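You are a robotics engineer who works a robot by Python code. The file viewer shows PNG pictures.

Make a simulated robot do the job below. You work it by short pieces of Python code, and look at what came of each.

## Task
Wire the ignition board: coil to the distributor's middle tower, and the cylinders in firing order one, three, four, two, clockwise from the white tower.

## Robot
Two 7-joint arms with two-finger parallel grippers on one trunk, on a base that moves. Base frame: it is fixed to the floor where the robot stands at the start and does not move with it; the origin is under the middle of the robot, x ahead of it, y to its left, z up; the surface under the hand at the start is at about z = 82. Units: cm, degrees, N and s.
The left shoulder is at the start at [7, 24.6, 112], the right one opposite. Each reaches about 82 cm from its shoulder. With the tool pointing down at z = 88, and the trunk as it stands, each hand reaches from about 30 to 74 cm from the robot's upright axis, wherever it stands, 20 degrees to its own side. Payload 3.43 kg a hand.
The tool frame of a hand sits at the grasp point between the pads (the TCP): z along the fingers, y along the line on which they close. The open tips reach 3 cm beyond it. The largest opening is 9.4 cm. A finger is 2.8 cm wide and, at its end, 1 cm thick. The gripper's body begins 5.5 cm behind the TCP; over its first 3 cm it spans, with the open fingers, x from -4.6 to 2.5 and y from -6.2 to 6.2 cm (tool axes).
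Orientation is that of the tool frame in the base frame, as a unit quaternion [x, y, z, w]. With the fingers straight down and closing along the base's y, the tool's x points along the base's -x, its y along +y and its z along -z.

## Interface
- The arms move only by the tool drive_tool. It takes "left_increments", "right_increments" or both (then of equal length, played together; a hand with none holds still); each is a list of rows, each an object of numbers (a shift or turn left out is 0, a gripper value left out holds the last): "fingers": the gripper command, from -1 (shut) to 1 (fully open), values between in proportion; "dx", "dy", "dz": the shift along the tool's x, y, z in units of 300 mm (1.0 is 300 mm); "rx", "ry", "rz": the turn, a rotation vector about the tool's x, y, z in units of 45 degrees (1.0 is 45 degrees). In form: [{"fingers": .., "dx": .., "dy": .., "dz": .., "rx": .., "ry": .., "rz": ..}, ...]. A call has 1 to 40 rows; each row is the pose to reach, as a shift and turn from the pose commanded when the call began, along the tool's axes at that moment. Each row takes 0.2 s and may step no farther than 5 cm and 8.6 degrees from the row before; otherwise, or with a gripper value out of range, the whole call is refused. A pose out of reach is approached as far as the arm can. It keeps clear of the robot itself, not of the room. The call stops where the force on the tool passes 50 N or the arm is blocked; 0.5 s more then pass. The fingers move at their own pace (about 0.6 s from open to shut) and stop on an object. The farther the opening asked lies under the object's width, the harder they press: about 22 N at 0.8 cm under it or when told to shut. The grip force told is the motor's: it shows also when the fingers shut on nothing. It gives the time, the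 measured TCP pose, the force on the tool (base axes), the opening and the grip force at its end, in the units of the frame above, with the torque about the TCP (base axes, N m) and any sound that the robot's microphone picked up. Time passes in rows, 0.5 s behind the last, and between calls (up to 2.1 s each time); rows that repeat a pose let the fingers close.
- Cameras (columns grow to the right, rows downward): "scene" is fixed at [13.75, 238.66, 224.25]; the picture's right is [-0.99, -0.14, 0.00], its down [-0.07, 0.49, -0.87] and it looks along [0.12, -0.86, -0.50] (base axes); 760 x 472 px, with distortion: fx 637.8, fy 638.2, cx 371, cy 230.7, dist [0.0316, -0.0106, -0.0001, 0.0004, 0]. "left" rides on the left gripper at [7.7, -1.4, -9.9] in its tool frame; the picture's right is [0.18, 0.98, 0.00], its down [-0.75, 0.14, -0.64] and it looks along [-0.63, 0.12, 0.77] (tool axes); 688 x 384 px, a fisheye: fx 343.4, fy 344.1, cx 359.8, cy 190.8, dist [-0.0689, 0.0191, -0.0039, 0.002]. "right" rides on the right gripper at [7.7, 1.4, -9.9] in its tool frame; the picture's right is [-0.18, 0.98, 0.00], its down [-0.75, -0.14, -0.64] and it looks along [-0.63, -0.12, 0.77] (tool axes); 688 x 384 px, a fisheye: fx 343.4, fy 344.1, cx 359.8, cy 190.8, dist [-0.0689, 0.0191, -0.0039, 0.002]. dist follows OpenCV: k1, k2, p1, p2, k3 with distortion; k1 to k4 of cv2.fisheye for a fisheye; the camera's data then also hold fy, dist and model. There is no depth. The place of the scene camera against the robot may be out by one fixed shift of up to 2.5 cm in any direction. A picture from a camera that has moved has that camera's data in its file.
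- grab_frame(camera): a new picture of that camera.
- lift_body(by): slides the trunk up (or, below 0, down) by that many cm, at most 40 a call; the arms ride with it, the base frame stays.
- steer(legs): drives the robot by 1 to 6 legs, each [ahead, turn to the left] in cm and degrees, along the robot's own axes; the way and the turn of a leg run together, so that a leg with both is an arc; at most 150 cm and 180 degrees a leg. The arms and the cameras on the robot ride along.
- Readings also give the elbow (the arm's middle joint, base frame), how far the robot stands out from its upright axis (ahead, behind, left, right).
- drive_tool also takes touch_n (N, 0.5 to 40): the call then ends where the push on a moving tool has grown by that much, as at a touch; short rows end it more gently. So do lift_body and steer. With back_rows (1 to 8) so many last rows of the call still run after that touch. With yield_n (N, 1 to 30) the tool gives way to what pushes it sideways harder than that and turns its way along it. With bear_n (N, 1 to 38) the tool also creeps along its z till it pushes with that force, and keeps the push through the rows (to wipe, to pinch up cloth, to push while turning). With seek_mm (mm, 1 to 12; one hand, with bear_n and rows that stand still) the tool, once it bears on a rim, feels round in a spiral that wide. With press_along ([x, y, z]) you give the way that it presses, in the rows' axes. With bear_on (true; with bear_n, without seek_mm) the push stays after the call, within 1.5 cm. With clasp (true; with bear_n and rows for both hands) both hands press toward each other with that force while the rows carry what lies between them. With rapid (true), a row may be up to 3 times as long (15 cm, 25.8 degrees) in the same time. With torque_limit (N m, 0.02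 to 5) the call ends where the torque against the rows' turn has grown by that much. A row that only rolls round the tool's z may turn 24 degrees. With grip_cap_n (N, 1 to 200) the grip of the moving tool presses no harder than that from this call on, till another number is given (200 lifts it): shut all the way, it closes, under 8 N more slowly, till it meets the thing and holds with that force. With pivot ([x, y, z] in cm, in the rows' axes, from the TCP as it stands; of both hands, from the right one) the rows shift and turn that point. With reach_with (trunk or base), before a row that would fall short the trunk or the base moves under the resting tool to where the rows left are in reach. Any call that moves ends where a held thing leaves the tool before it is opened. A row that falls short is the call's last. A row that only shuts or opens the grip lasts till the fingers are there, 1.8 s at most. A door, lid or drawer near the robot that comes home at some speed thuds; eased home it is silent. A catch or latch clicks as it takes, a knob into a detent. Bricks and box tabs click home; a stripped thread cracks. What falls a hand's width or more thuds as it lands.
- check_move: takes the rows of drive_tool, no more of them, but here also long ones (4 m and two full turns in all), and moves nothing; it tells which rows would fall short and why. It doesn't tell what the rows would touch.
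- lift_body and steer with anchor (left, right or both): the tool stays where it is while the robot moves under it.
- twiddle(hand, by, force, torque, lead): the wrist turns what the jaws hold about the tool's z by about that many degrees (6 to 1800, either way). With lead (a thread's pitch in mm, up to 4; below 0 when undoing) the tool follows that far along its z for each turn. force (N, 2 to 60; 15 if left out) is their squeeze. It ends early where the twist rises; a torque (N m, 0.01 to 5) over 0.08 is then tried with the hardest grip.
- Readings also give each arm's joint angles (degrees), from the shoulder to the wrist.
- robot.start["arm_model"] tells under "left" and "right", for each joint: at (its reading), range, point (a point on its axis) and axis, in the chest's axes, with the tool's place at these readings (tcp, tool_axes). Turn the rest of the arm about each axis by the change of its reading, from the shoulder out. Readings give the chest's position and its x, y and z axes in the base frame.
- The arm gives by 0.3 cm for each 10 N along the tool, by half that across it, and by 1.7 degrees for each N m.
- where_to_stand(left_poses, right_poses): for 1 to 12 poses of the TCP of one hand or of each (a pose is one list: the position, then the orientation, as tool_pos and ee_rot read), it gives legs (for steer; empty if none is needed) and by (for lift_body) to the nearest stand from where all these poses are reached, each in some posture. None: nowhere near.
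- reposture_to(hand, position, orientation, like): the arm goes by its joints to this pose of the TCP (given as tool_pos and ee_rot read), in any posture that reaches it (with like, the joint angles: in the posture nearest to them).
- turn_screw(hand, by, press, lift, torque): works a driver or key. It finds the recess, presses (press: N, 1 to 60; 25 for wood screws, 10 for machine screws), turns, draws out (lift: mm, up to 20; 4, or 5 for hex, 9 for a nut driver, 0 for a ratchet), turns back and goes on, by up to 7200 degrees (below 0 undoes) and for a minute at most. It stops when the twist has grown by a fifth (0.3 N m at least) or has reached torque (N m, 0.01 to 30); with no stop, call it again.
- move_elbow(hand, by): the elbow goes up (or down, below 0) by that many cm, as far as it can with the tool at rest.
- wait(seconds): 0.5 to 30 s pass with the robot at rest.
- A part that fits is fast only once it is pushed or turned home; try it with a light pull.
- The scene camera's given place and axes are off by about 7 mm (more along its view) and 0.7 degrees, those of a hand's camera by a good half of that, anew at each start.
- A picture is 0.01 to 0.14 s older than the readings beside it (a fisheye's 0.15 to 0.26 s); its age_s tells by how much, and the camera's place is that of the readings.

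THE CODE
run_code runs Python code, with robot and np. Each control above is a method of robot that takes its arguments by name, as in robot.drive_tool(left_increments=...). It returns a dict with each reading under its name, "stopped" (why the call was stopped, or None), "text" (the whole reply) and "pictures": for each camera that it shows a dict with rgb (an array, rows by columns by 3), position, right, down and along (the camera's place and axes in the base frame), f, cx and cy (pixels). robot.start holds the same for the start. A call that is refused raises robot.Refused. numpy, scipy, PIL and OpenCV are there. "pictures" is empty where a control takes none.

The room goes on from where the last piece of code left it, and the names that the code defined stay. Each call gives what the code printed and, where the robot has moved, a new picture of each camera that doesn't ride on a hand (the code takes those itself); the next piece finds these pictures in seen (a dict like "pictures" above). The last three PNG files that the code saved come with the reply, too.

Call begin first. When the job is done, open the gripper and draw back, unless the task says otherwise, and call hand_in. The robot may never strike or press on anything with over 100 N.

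Request:
begin()

```text
The code runs in /workdir/runs/start0.
time_s: 0.0
left_tool_pos: [51.92, 31.54, 117.59]
left_ee_rot: [0.0, 1.0, 0.0, 0.0]
left_ft_force: [-0.3, 0.3, -0.4]
left_moment: [0.0, 0.01, -0.01]
left_grip_width: 9.38
left_finger_force: 0.1
left_joint angles: [161.8, 3.0, -8.0, 80.0, 29.5, -97.9, 21.4]
left_elbow: [18.85, 26.7, 138.61]
right_tool_pos: [39.83, -14.61, 112.09]
right_ee_rot: [0.0, 1.0, -0.001, 0.0]
right_ft_force: [-0.4, -0.6, -0.6]
right_moment: [0.0, 0.0, 0.01]
right_grip_width: 9.36
right_finger_force: 0.2
right_joint angles: [146.9, 42.5, 60.6, 113.8, 97.4, 106.1, -154.1]
right_elbow: [20.64, -42.18, 130.45]
trunk travel left (down, up): [-70.0, 14.0]
robot x, y, heading: [-0.0, -0.07, 0.3]
stands out: [57.3, 27.2, 37.7, 49.7]
chest position: [0.05, 0.1, 111.98]
chest axes: [[1.0, 0.0, -0.0001], [0.0, 1.0, 0.0], [0.0001, 0.0, 1.0]]
at 0 s; pictures: scene
```

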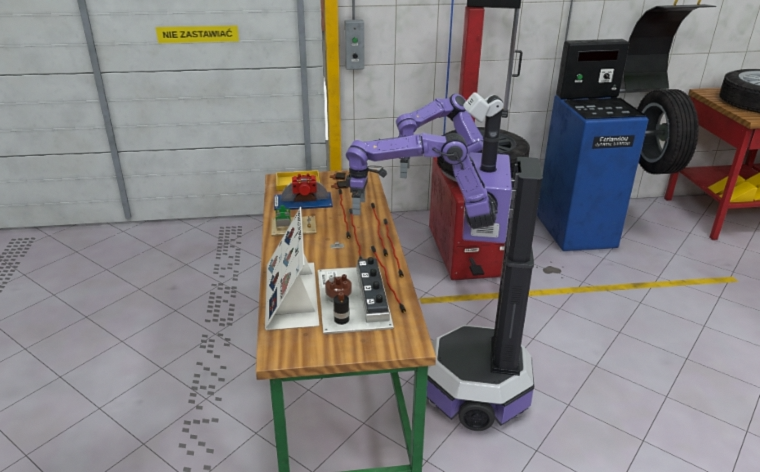

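```python
from PIL import Image
import cv2, json
print(robot.start.keys())
print(robot.start['arm_model'])
s=robot.start['pictures']['scene']
print({k:v for k,v in s.items() if k!='rgb'})
im=Image.fromarray(s['rgb']).crop((240,150,460,390)).resize((1100,1200),Image.LANCZOS); im.save('s.png')
for c in ['left','right']:
    r=robot.grab_frame(camera=c)
    p=r['pictures'][c]
    print({k:v for k,v in p.items() if k!='rgb'})
    Image.fromarray(p['rgb']).resize((1376,768),Image.LANCZOS).save(c+'.png')
print(r.keys())
```

```text
dict_keys(['stopped', 'text', 'time_s', 'left_tool_pos', 'left_ee_rot', 'left_ft_force', 'left_moment', 'left_grip_width', 'left_finger_force', 'left_joint angles', 'left_elbow', 'right_tool_pos', 'right_ee_rot', 'right_ft_force', 'right_moment', 'right_grip_width', 'right_finger_force', 'right_joint angles', 'right_elbow', 'trunk travel left (down, up)', 'robot x, y, heading', 'stands out', 'chest position', 'chest axes', 'pictures', 'arm_model'])
{'left': {'at': [161.75, 2.99, -7.97, 79.99, 29.54, -97.87, 21.37], 'range': [[-66.0, 170.0], [-23.0, 147.0], [-147.0, 147.0], [2.0, 144.0], [-164.0, 164.0], [-164.0, 164.0], [-172.0, 172.0]], 'point': [[6.99, 17.71, 0.01], [6.99, 24.63, 0.01], [9.7, 25.08, 8.25], [18.82, 26.55, 26.53], [29.72, 28.18, 27.89], [51.97, 31.49, 24.54], [51.97, 31.49, 19.04]], 'axis': [[0.0, -1.0, 0.0], [-0.9497, 0.0, 0.313], [-0.3126, -0.0521, -0.9485], [-0.1478, 0.989, -0.0056], [-0.9784, -0.1454, 0.1472], [-0.3162, -0.8062, 0.5001], [-0.0003, 0.0, 1.0]], 'slides': [False, False, False, False, False, False, False], 'tcp': [51.98, 31.49, 5.54], 'tool_axes': [[-1.0, 0.0005, -0.0003], [0.0005, 1.0, 0.0], [0.0003, 0.0, -1.0]]}, 'right': {'at': [146.87, 42.52, 60.64, 113.77, 97.41, 106.06, -154.15], 'range': [[-66.0, 170.0], [-23.0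, 147.0], [-147.0, 147.0], [2.0, 144.0], [-164.0, 164.0], [-164.0, 164.0], [-172.0, 172.0]], 'point': [[6.99, -17.71, 0.01], [6.99, -24.63, 0.01], [10.48, -30.5, 5.37], [20.82, -42.29, 18.55], [28.23, -34.15, 20.04], [39.78, -14.58, 19.07], [39.78, -14.58, 13.57]], 'axis': [[0.0, -1.0, 0.0], [0.8375, 0.0, -0.5464], [0.4028, -0.6758, 0.6173], [-0.5489, 0.3614, 0.7537], [0.5079, 0.8603, -0.0426], [-0.3773, 0.7793, -0.5003], [0.0003, 0.0, -1.0]], 'slides': [False, False, False, False, False, False, False], 'tcp': [39.78, -14.58, 0.07], 'tool_axes': [[-1.0, 0.0002, -0.0003], [0.0002, 1.0, 0.0], [0.0003, 0.0, -1.0]]}}
{'position': array([ 13.75, 238.66, 224.25]), 'right': array([-0.9907, -0.1363,  0.    ]), 'down': array([-0.068 ,  0.4943, -0.8666]), 'along': array([ 0.1181, -0.8586, -0.4989]), 'f': 637.8, 'cx': 371.0, 'cy': 230.7, 'fy': 638.2, 'dist': array([ 0.0316, -0.0106, -0.0001,  0.0004,  0.    ]), 'model': 'radial', 'age_s': 0.072}
{'position': array([ 44.28,  29.94, 127.62]), 'right': array([-0.184 ,  0.9829,  0.0016]), 'down': array([0.7537, 0.1399, 0.6421]), 'along': array([ 0.6309,  0.1194, -0.7666]), 'f': 343.4, 'cx': 359.8, 'cy': 190.8, 'fy': 344.1, 'dist': array([-0.0689,  0.0191, -0.0039,  0.002 ]), 'model': 'fisheye', 'age_s': 0.237}
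{'position': array([ 32.15, -13.21, 121.89]), 'right': array([0.185 , 0.9828, 0.0011]), 'down': array([ 0.753 , -0.1425,  0.6425]), 'along': array([ 0.6315, -0.1181, -0.7664]), 'f': 343.4, 'cx': 359.8, 'cy': 190.8, 'fy': 344.1, 'dist': array([-0.0689,  0.0191, -0.0039,  0.002 ]), 'model': 'fisheye', 'age_s': 0.237}
dict_keys(['stopped', 'text', 'taken', 'pictures'])
at 0 s; pictures: s.png, left.png, right.png
```

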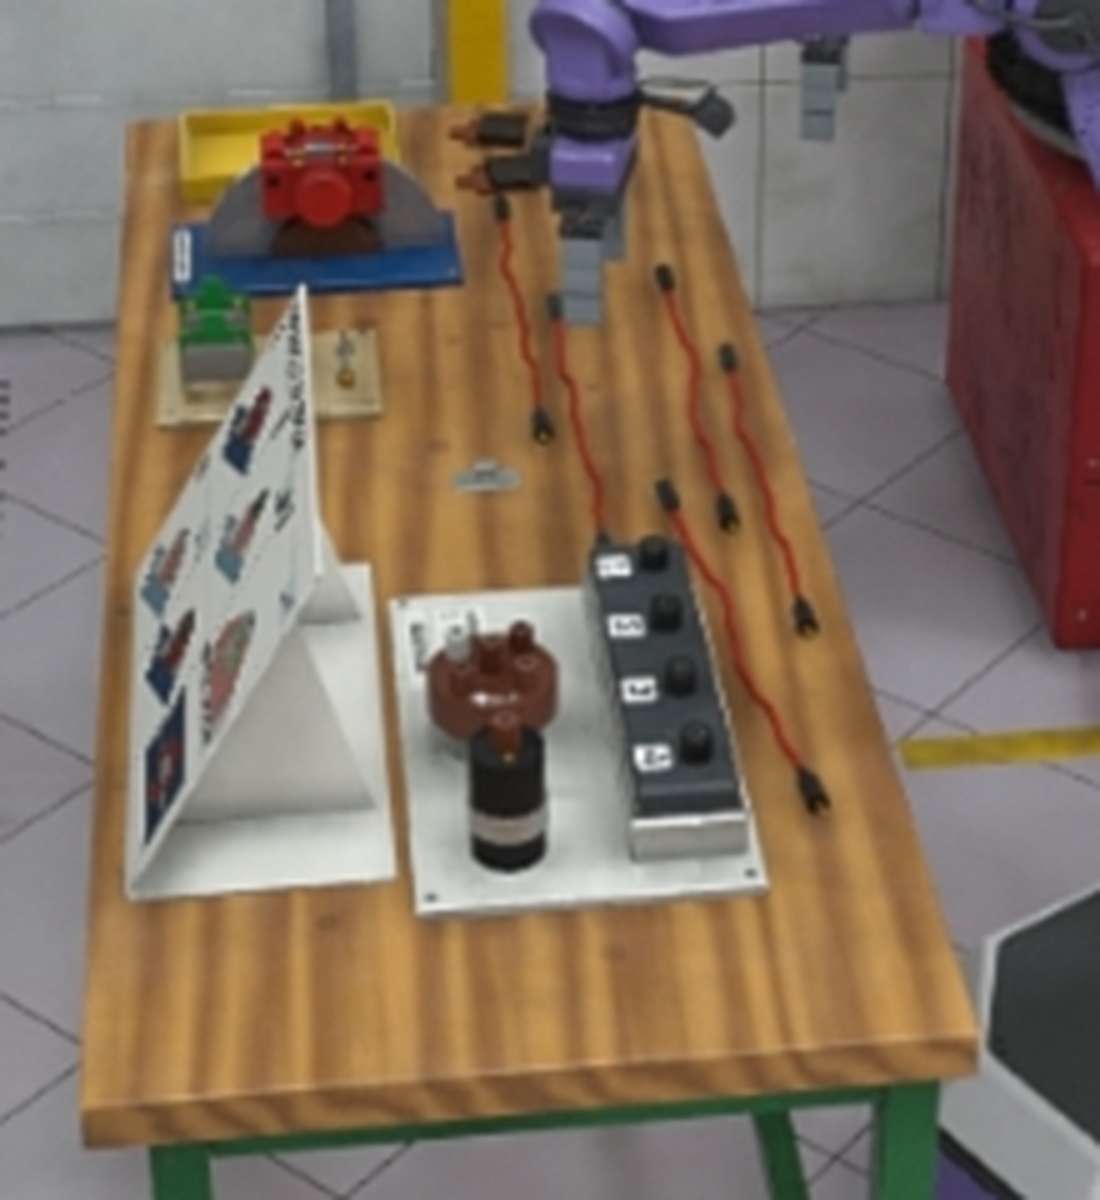

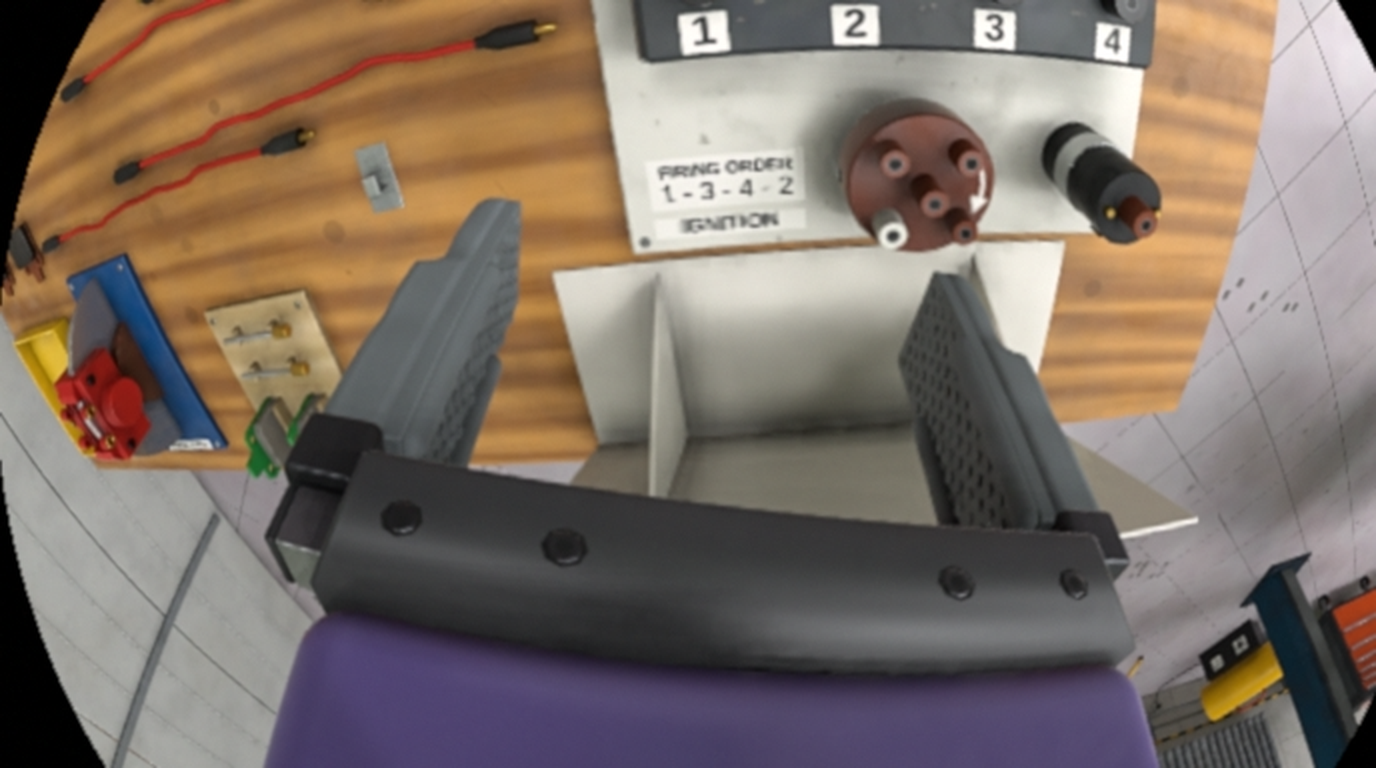

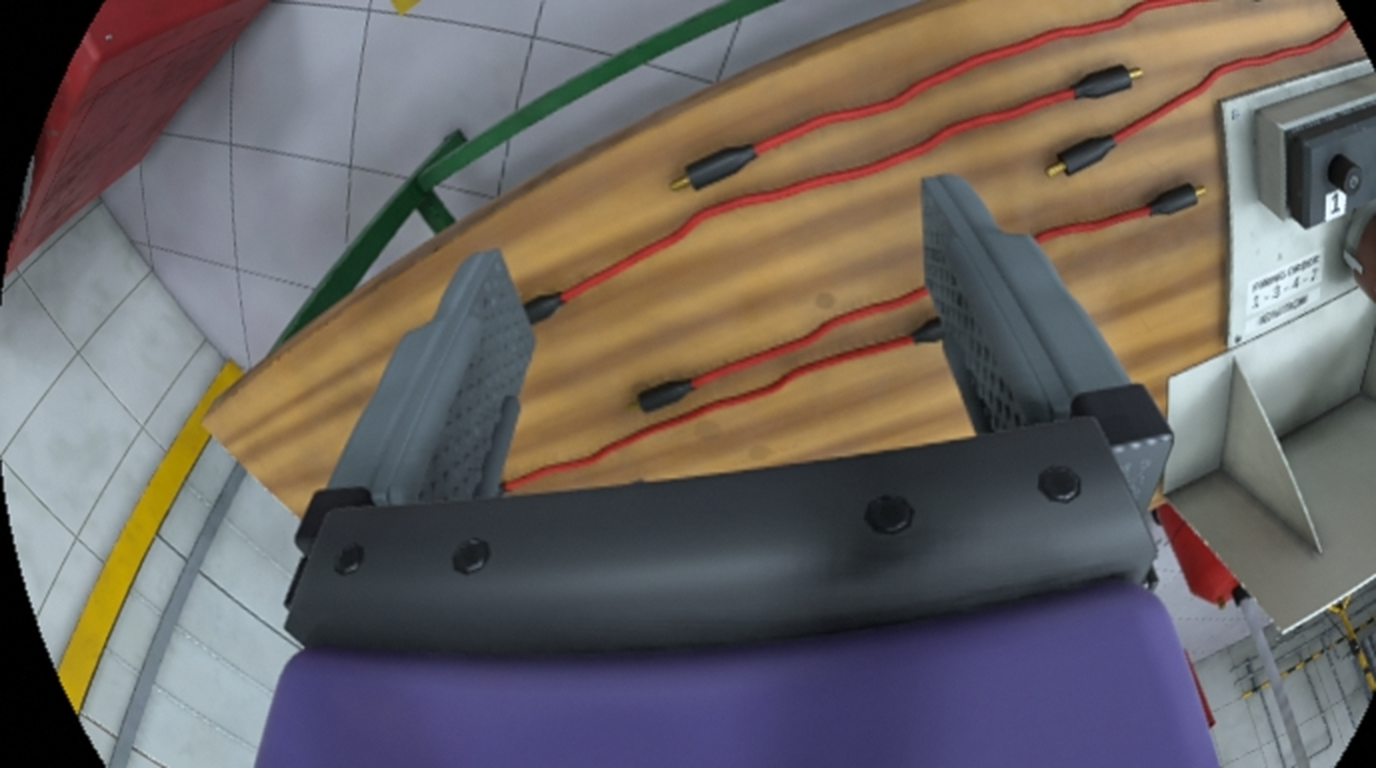

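```python
import time
from scipy.spatial.transform import Rotation as Rot, Slerp
from PIL import ImageDraw
np.set_printoptions(precision=2, suppress=True, linewidth=160)
def ray(p,u,v):
    x=(u-p['cx'])/p['f']; y=(v-p['cy'])/p['fy']
    if p['model']=='fisheye':
        td=np.hypot(x,y); th=td; k=p['dist']
        for _ in range(30):
            f=th*(1+k[0]*th**2+k[1]*th**4+k[2]*th**6+k[3]*th**8)-td
            df=1+3*k[0]*th**2+5*k[1]*th**4+7*k[2]*th**6+9*k[3]*th**8
            th-=f/df
        s=np.sin(th)/max(td,1e-9)
        d=np.array([x*s,y*s,np.cos(th)])
    else:
        K=np.array([[p['f'],0,p['cx']],[0,p['fy'],p['cy']],[0,0,1]])
        q=cv2.undistortPoints(np.array([[[u,v]]],float),K,np.array(p['dist']))[0,0]
        d=np.array([q[0],q[1],1.])
    d=d[0]*p['right']+d[1]*p['down']+d[2]*p['along']
    return d/np.linalg.norm(d)
def proj(p,X):
    X=np.array(X,float)-p['position']
    c=np.array([X@p['right'],X@p['down'],X@p['along']]); k=p['dist']
    if p['model']=='fisheye':
        r=np.hypot(c[0],c[1]); th=np.arctan2(r,c[2])
        td=th*(1+k[0]*th**2+k[1]*th**4+k[2]*th**6+k[3]*th**8)
        x,y=c[:2]*td/max(r,1e-9)
    else:
        x,y=c[:2]/c[2]; r2=x*x+y*y; s=1+k[0]*r2+k[1]*r2*r2; x*=s;y*=s
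    return np.array([p['cx']+p['f']*x,p['cy']+p['fy']*y])
def onz(p,u,v,z):
    d=ray(p,u,v); return p['position']+d*(z-p['position'][2])/d[2]
def tri(obs):
    A=np.zeros((3,3));b=np.zeros(3)
    for p,u,v in obs:
        d=ray(p,u,v);M=np.eye(3)-np.outer(d,d);A+=M;b+=M@p['position']
    X=np.linalg.solve(A,b)
    return X,[np.round(proj(p,X)-[u,v],1) for p,u,v in obs]
PICS={}
def snap(c,name=None,save=True,sc=2):
    p=robot.grab_frame(camera=c)['pictures'][c]
    if name: PICS[name]=p
    if save: Image.fromarray(p['rgb']).resize((int(p['rgb'].shape[1]*sc),int(p['rgb'].shape[0]*sc)),Image.LANCZOS).save((name or c)+'.png')
    return p
pl=snap('left','L0',False); pr=snap('right','R0',False)
def h(u): return (u+0.5)/2-0.5
for n,(u,v),z in [('board c',(640,253),83),('board c2',(593,0),83),('mid',(934,203),91),('white',(892,234),90),('coil',(1144,223),95),('lab1',(704,32),88),('lab4',(1113,42),88),('pl',(510,35),83),('pl',(285,143),83),('pl',(127,172),83),('stand',(555,273),82),('stand',(1062,242),82)]:
    print(n,onz(pl,h(u),h(v),z))
for (u,v) in [(715,168),(1103,80),(1085,155),(1175,199),(663,396),(543,307),(930,330),(1222,100),(1230,347),(205,425),(900,10)]:
    print(u,v,onz(pr,h(u),h(v),83))
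```

```text
board c [69.79 28.72 83.  ]
board c2 [51.18 23.03 83.  ]
mid [58.2  45.77 91.  ]
white [61.34 44.2  90.  ]
coil [53.9  58.23 95.  ]
lab1 [51.5  30.43 88.  ]
lab4 [44.3 55.7 88. ]
pl [54.11 17.69 83.  ]
pl [63.1  -1.44 83.  ]
pl [ 65.79 -23.13  83.  ]
stand [73.2 22.2 82. ]
stand [61.88 62.01 82.  ]
715 168 [ 47.56 -16.38  83.  ]
1103 80 [44.02  9.51 83.  ]
1085 155 [49.4   8.23 83.  ]
1175 199 [53.21 16.81 83.  ]
663 396 [ 64.74 -23.68  83.  ]
543 307 [ 55.2  -30.07  83.  ]
930 330 [62.2 -3.4 83. ]
1222 100 [45.21 20.59 83.  ]
1230 347 [68.76 27.41 83.  ]
205 425 [ 59.94 -73.01  83.  ]
900 10 [39.09 -4.09 83.  ]
at 0 s; pictures: none, as the robot has not moved
```

```python
ST={}
def upd(r):
    for k,v in r.items():
        if k not in('pictures',): ST[k]=v
    return r
upd(robot.start)
def pose(hand):
    return np.array(ST[hand+'_tool_pos'],float), Rot.from_quat(ST[hand+'_ee_rot'])
def rows_to(p0,R0,way,step=3.0,astep=6.0,fingers=None):
    rows=[];pa,Ra=p0,R0
    for pb,Rb in way:
        pb=np.array(pb,float)
        n=int(max(1,np.ceil(np.linalg.norm(pb-pa)/step),np.ceil(np.degrees((Ra.inv()*Rb).magnitude())/astep)))
        rv=(Ra.inv()*Rb).as_rotvec()
        for i in range(1,n+1):
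            t=i/n;p=pa+(pb-pa)*t;R=Ra*Rot.from_rotvec(rv*t)
            d=R0.inv().apply(p-p0)/30;r=np.degrees((R0.inv()*R).as_rotvec())/45
            row=dict(dx=float(d[0]),dy=float(d[1]),dz=float(d[2]),rx=float(r[0]),ry=float(r[1]),rz=float(r[2]))
            if fingers is not None: row['fingers']=float(fingers)
            rows.append(row)
        pa,Ra=pb,Rb
    return rows
def brief(hand,r=None):
    print(hand,'pos',np.array(ST[hand+'_tool_pos']),'F',ST[hand+'_ft_force'],'M',ST[hand+'_moment'],'w',ST[hand+'_grip_width'],'gf',ST[hand+'_finger_force'],'J',ST[hand+'_joint angles'],'stop:',ST['stopped'])
    if r is not None:
        for l in r['text'].split('\n'):
            if not any(l.startswith(k) for k in ['left_','right_','time_s','trunk travel','robot x','stands out','chest']): print('   >',l)
def go(hand,way,step=3.0,astep=6.0,fingers=None,quiet=False,**kw):
    if isinstance(way,tuple): way=[way]
    p0,R0=pose(hand)
    rows=rows_to(p0,R0,way,step,astep,fingers)
    assert len(rows)<=40,len(rows)
    r=upd(robot.drive_tool(**{hand+'_increments':rows},**kw))
    p,R=pose(hand)
    e=np.linalg.norm(p-way[-1][0]);ea=np.degrees((R.inv()*way[-1][1]).magnitude())
    if not quiet or r['stopped'] or e>0.5 or ea>2:
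        brief(hand,r);print('   err %.2f cm %.1f deg'%(e,ea))
    return r
def chk(hand,way,step=4.5,astep=8):
    if isinstance(way,tuple): way=[way]
    p0,R0=pose(hand)
    rows=rows_to(p0,R0,way,step,astep)
    r=robot.check_move(**{hand+'_increments':rows[:40]})
    print(len(rows),r['text']);return r
RD=Rot.from_quat([0,1,0,0])
def ori(yaw,tilt=0,roll=0):
    # yaw: heading of the tool's -x when pointing down; tilt>0: fingers lean toward that heading
    return Rot.from_euler('z',yaw,degrees=True)*Rot.from_euler('y',-tilt,degrees=True)*RD*Rot.from_euler('x',roll,degrees=True)
print(ori(0,30).as_matrix())
sc=robot.start['pictures']['scene']
print(tri([(sc,303.3,265),(pl,598,260)]))
print(tri([(sc,331.5,276),(pl,h(892),h(234))]))
print(tri([(sc,341,293),(pl,h(1144),h(223))]))
print(tri([(sc,320,269.5),(pl,h(640),h(253)),(pr,h(1230),h(347))]))
chk('left',([40,36,116],ori(16,-25)))
```

```text
[[-0.87  0.    0.5 ]
 [ 0.    1.    0.  ]
 [-0.5   0.   -0.87]]
(array([ 62.86,  61.97, 107.9 ]), [array([-5. , -4.2]), array([  5.9, -18.4])])
(array([57.91, 43.53, 91.24]), [array([-6.3, -3.1]), array([  5.5, -20.9])])
(array([51.57, 58.42, 94.14]), [array([-6.7, -2.2]), array([  4.7, -18.6])])
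(array([66.89, 27.83, 83.4 ]), [array([-8.2, -3.5]), array([ -3.8, -16.7]), array([ 5. , -7.1])])
4 every row is in reach
at 0 s; pictures: scene
```

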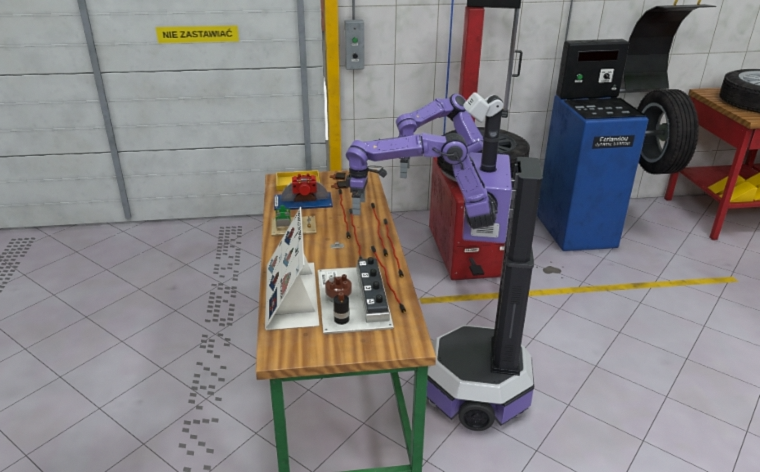

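```python
go('left',([42,38,114],ori(16,-20)))
snap('left','L1')
go('left',([46,16,114],ori(16,-20)))
snap('left','L2')
go('right',([48,-14,114],ori(16,-20)))
snap('right','R1')
```

```text
left pos [ 42.01  37.7  113.94] F [0.3, 0.5, 0.3] M [0.01, 0.02, 0.02] w 9.38 gf 0.0 J [164.8, 6.6, -18.2, 90.8, 35.1, -113.4, 34.6] stop: None
   > left joints allow a turn about the tool's z of: [290.0, -150.0]
   err 0.31 cm 0.2 deg
left pos [ 45.98  16.34 113.72] F [-0.5, 0.5, -0.7] M [0.03, -0.01, 0.01] w 9.38 gf 0.1 J [160.5, -8.5, 2.2, 86.0, 51.4, -114.1, 55.9] stop: None
   > left joints allow a turn about the tool's z of: [320.0, -60.0]
   err 0.44 cm 0.2 deg
right pos [ 43.25 -14.49 112.98] F [0.1, -0.1, 0.5] M [0.03, 0.0, 0.0] w 9.36 gf 0.1 J [140.5, 35.2, 61.2, 99.1, 95.9, 117.2, -172.8] stop: None
   > right hand out of reach, approached as far as the arm can: row 3 (row 3: joint 7 at its end (1 is at the shoulder); short by 1.5 cm and 5.0 degrees)
   > right joints allow a turn about the tool's z of: [350.0, 0.0]
   err 4.88 cm 14.8 deg
at 5 s; pictures: scene, L1.png, L2.png, R1.png
```

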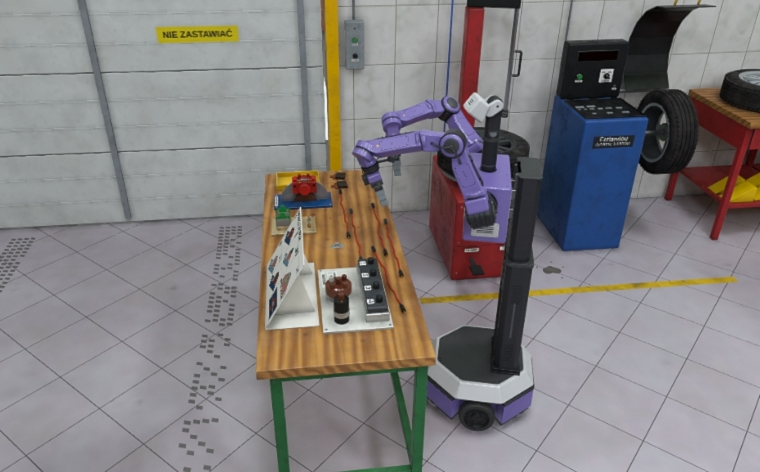

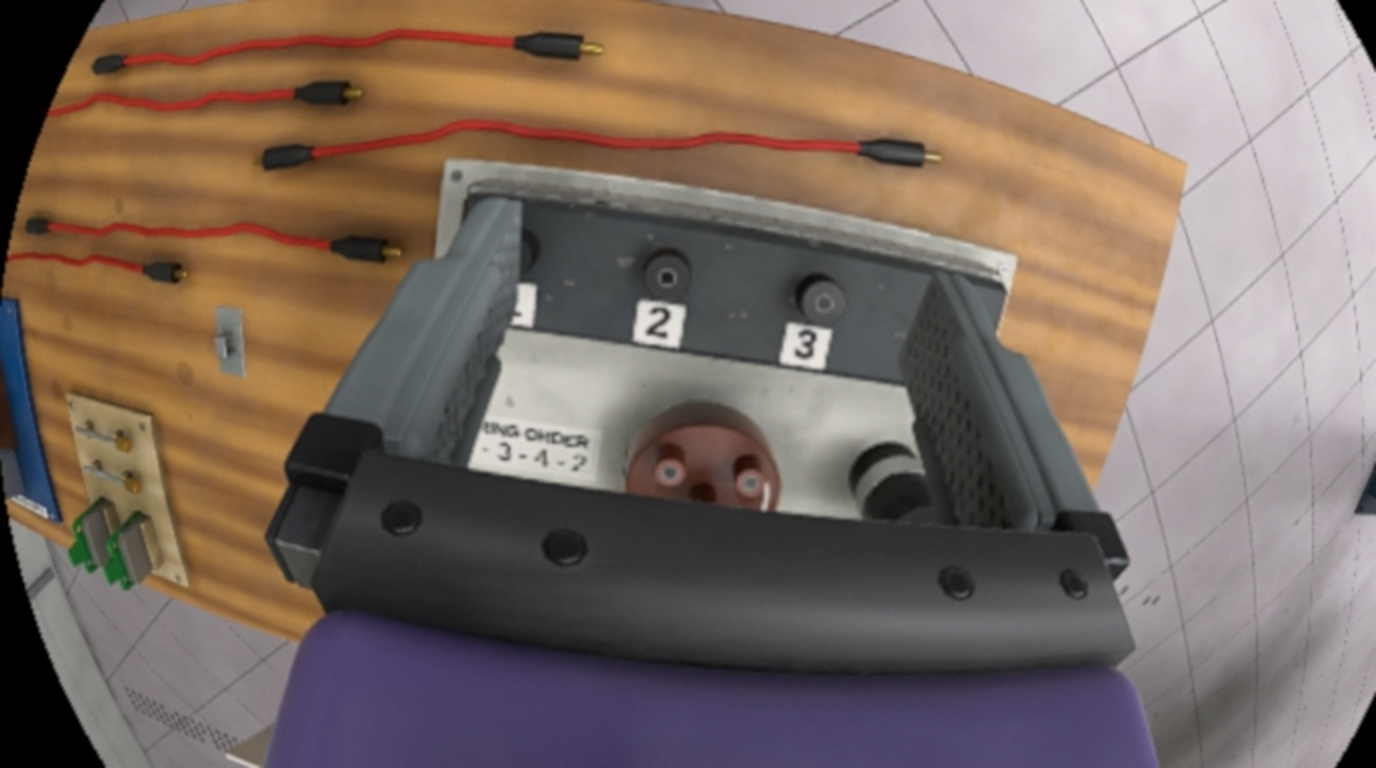

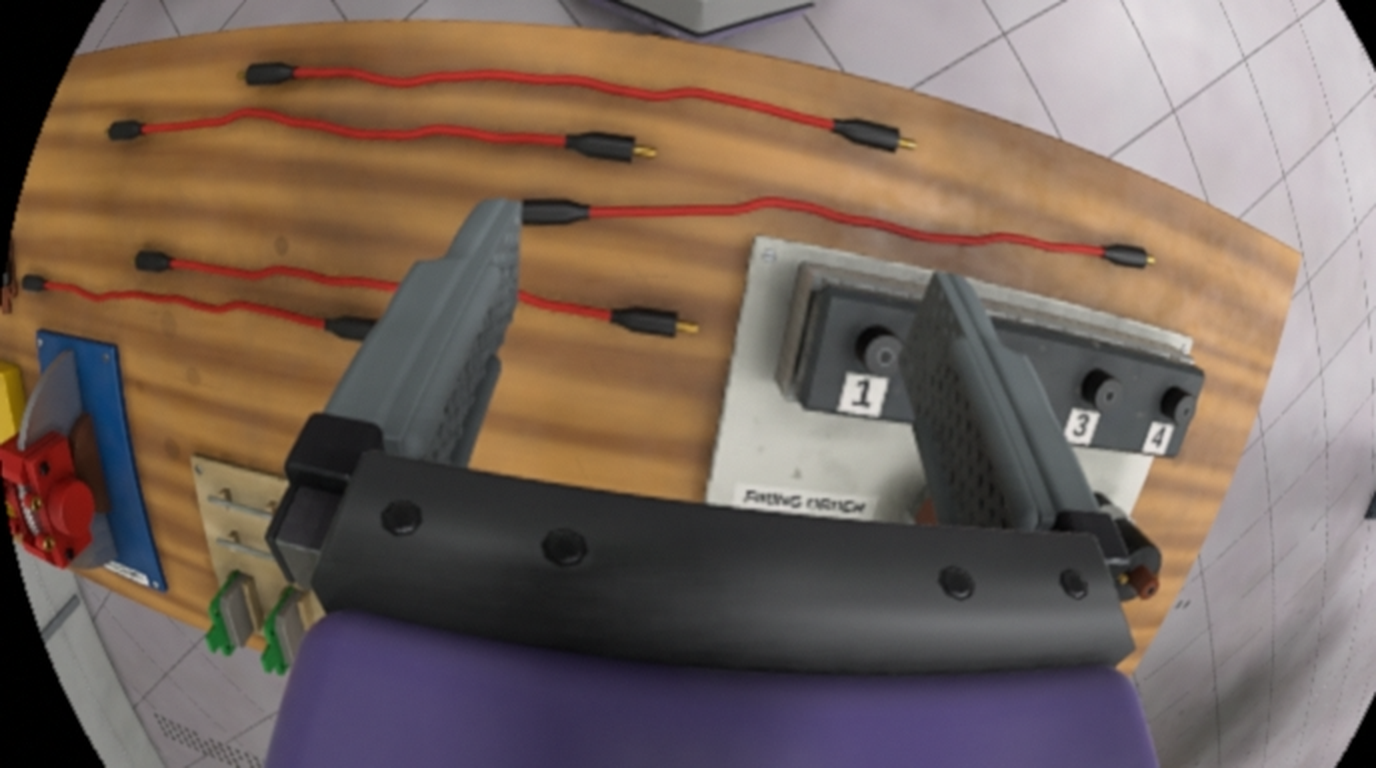

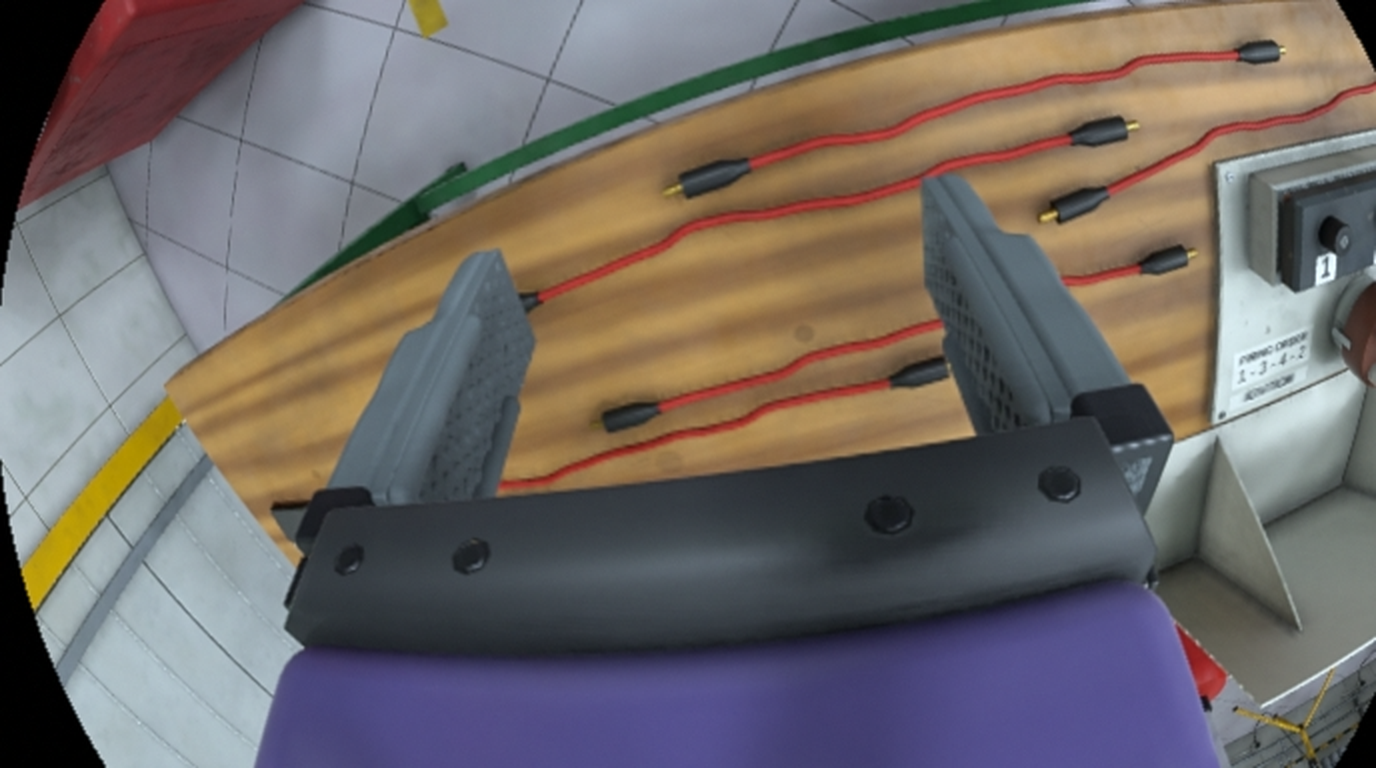

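```python
YB=16.0
e1=np.array([np.cos(np.radians(YB)),np.sin(np.radians(YB)),0]);e2=np.array([-e1[1],e1[0],0]);ez=np.array([0,0,1.])
def B(u,v,z): return u*e1+v*e2+z*ez
def toB(X): return np.array([X@e1,X@e2,X[2]])
def still(hand,t=0.6):
    upd(robot.wait(seconds=t))
def look(hand,name,sc=2,save=True):
    still(hand)
    p=snap(hand,name,save,sc); p['tp'],p['tR']=pose(hand); return p
for n,(u,v,z,yaw,t) in {'A1':(63,28,113,16,-18),'A2':(62,38,110,26,-15),'A3':(62,19,110,16,-15)}.items():
    go('left',(B(u,v,z),ori(yaw,t)))
    look('left',n); print(pose('left')[0]-B(u,v,z))
```

```text
left pos [ 52.92  44.2  113.11] F [0.1, 0.0, -0.2] M [-0.02, 0.0, 0.0] w 9.38 gf 0.0 J [138.6, 16.3, -14.6, 50.5, 43.1, -130.2, 41.5] stop: None
   > left joints allow a turn about the tool's z of: [260.0, -140.0]
   err 0.16 cm 0.2 deg
[ 0.08 -0.09  0.1 ]
left pos [ 49.38  53.53 110.06] F [-0.1, -0.5, 0.1] M [0.01, -0.01, 0.01] w 9.38 gf 0.1 J [140.9, 24.9, -22.2, 53.2, 35.3, -119.0, 34.0] stop: None
   > left joints allow a turn about the tool's z of: [260.0, -150.0]
   err 0.28 cm 0.3 deg
[ 0.28 -0.1   0.05]
left pos [ 54.19  35.47 109.96] F [-0.6, 0.2, 0.4] M [0.02, -0.01, 0.02] w 9.38 gf 0.0 J [142.8, 7.5, -11.0, 65.4, 37.6, -111.8, 39.3] stop: None
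   > left joints allow a turn about the tool's z of: [280.0, -140.0]
   err 0.21 cm 0.4 deg
[-0.14  0.08 -0.02]
at 13 s; pictures: scene, A1.png, A2.png, A3.png
```

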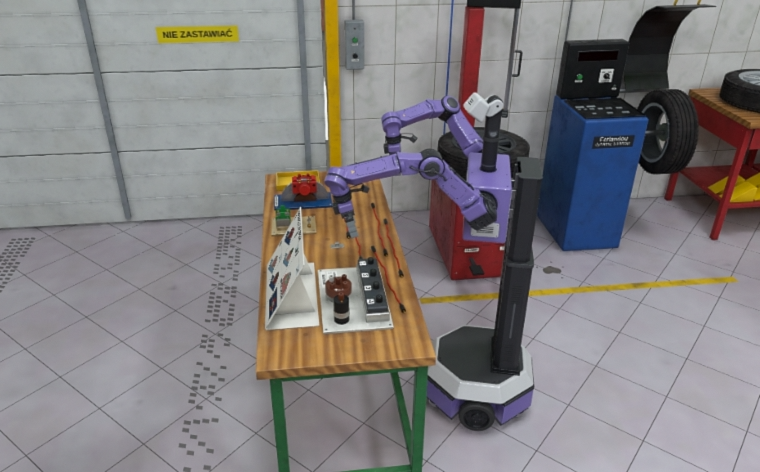

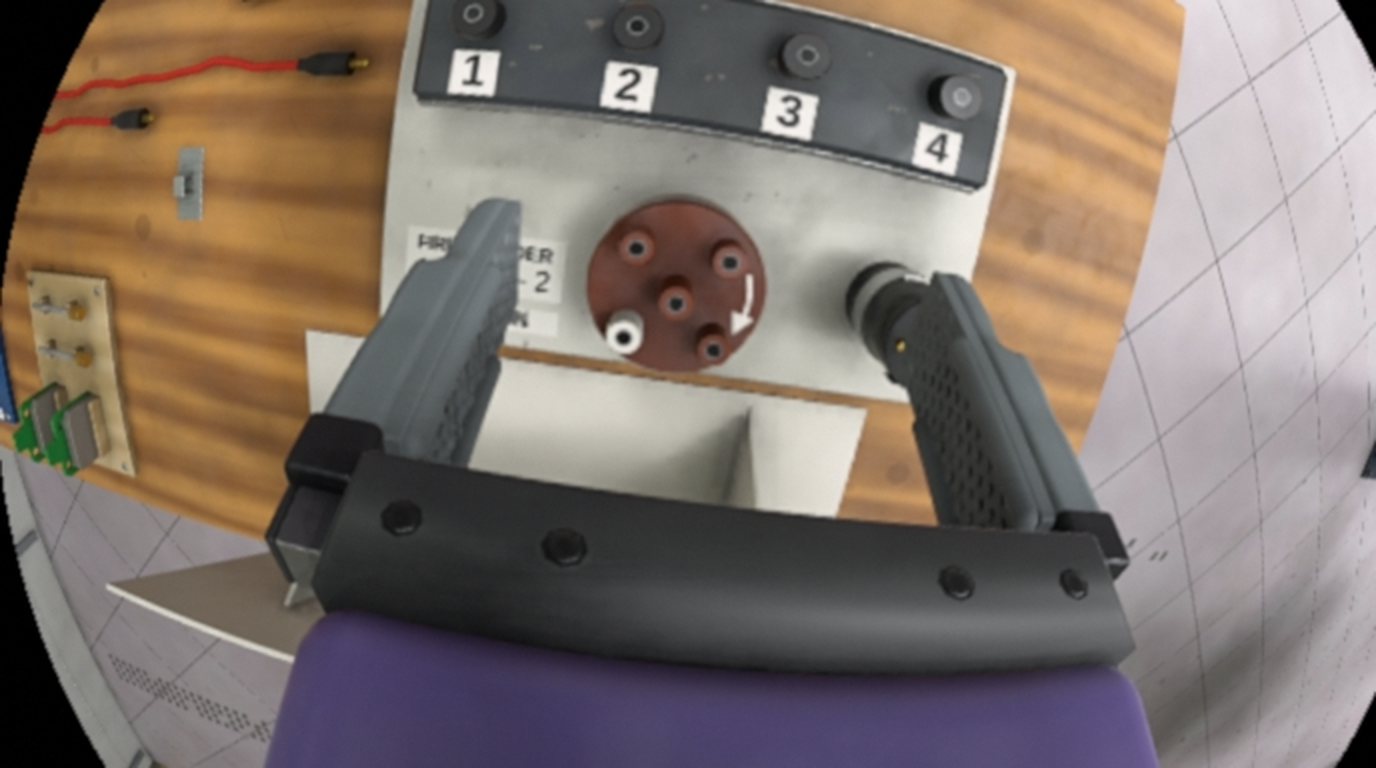

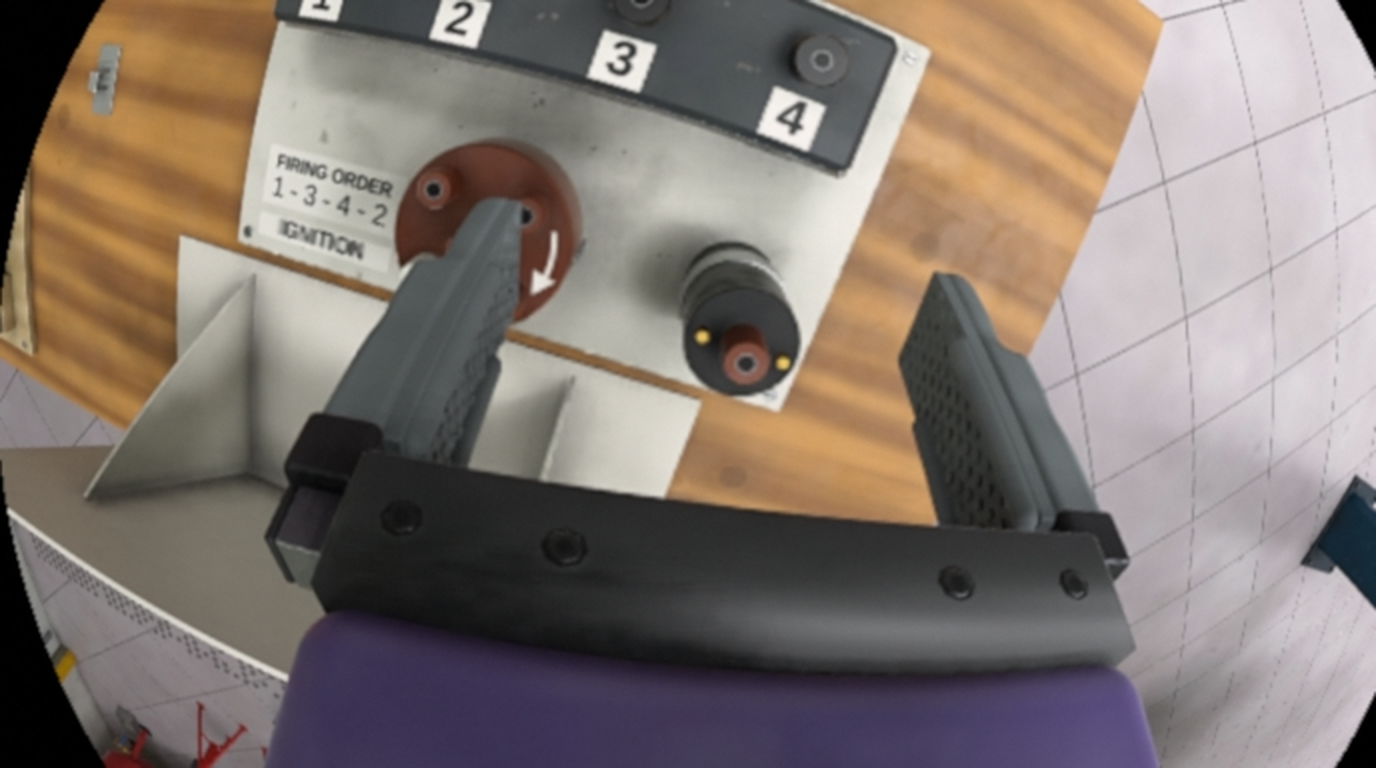

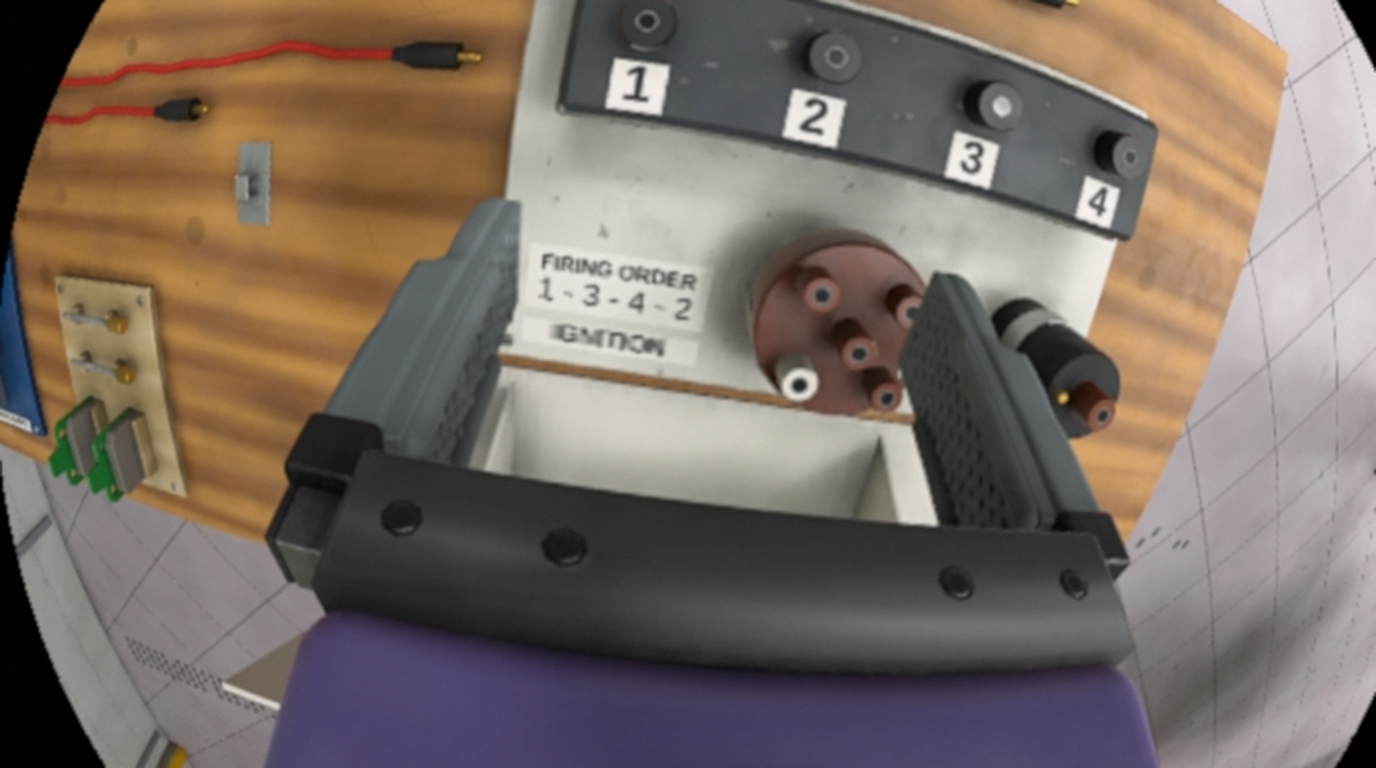

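```python
def T(*obs):
    X,res=tri([(PICS[n],h(u),h(v)) for n,u,v in obs]); return toB(X),res
print('sign',T(('A1',108,587),('A3',223,685),('L1',228,757)))
print('sign2',toB(tri([(sc,303.3,265),(pl,598,260)])[0]))
print('white',T(('A1',623,337),('A3',799,384),('L0',892,234)))
print('mid',T(('A1',676,303),('A3',859,353),('L0',934,203)))
print('coil',T(('A2',745,362),('A3',1102,415),('L0',1144,223)))
print('p2',T(('A1',637,25),('A3',836,56),('L1',666,276)))
print('p4',T(('A1',961,96),('A2',822,60),('A3',1130,156)))
for n,(u,v,z,yaw,t) in {'A4':(60,30,108,66,-5),'A5':(61,28,108,-34,-5),'A6':(56,28,104,16,10)}.items():
    go('left',(B(u,v,z),ori(yaw,t)))
    look('left',n); print(pose('left')[0]-B(u,v,z))
```

```text
sign (array([ 80.58,   1.12, 107.63]), [array([ 1.4, -1.2]), array([ 0.6, -2.1]), array([-1.6,  2.5])])
sign2 [ 77.5   42.24 107.9 ]
white (array([70.44, 25.42, 91.09]), [array([-0.6,  0.2]), array([-0.6,  0.7]), array([ 0.8, -0.9])])
mid (array([68.06, 27.82, 91.74]), [array([-0.8,  0.4]), array([-0.4,  0.8]), array([ 0.8, -1.1])])
coil (array([68.21, 41.95, 94.  ]), [array([-0.9,  0.8]), array([-0.5,  0.6]), array([ 0.7, -1.3])])
p2 (array([54.17, 23.76, 89.72]), [array([ 1.9, -0.2]), array([-1.9, -1.8]), array([-0.1,  1.8])])
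p4 (array([54.37, 40.82, 90.64]), [array([0.7, 0.2]), array([-0.4, -0.2]), array([-0.3, -0.1])])
left pos [ 49.55  45.58 108.06] F [-0.1, -0.3, -0.3] M [-0.04, -0.02, 0.0] w 9.38 gf 0.0 J [151.4, 6.7, -30.6, 82.4, 38.1, -88.2, 57.5] stop: None
   > left joints allow a turn about the tool's z of: [290.0, -120.0]
   err 0.26 cm 0.3 deg
[0.16 0.21 0.07]
left pos [ 50.93  43.63 107.99] F [-0.1, -0.3, -0.2] M [-0.04, -0.01, -0.02] w 9.38 gf 0.0 J [155.8, 18.8, -10.7, 82.2, 8.7, -87.7, -20.4] stop: None
   > left joints allow a turn about the tool's z of: [230.0, -220.0]
   err 0.10 cm 0.1 deg
[ 0.01 -0.1   0.  ]
left pos [ 45.93  42.21 104.05] F [-0.3, -0.4, 0.1] M [0.0, 0.01, -0.01] w 9.38 gf 0.0 J [167.5, 7.8, -23.3, 109.7, 13.2, -53.3, 6.2] stop: None
   > left joints allow a turn about the tool's z of: [180.0, -160.0]
   err 0.24 cm 0.3 deg
[-0.16 -0.14  0.03]
at 23 s; pictures: scene, A4.png, A5.png, A6.png
```

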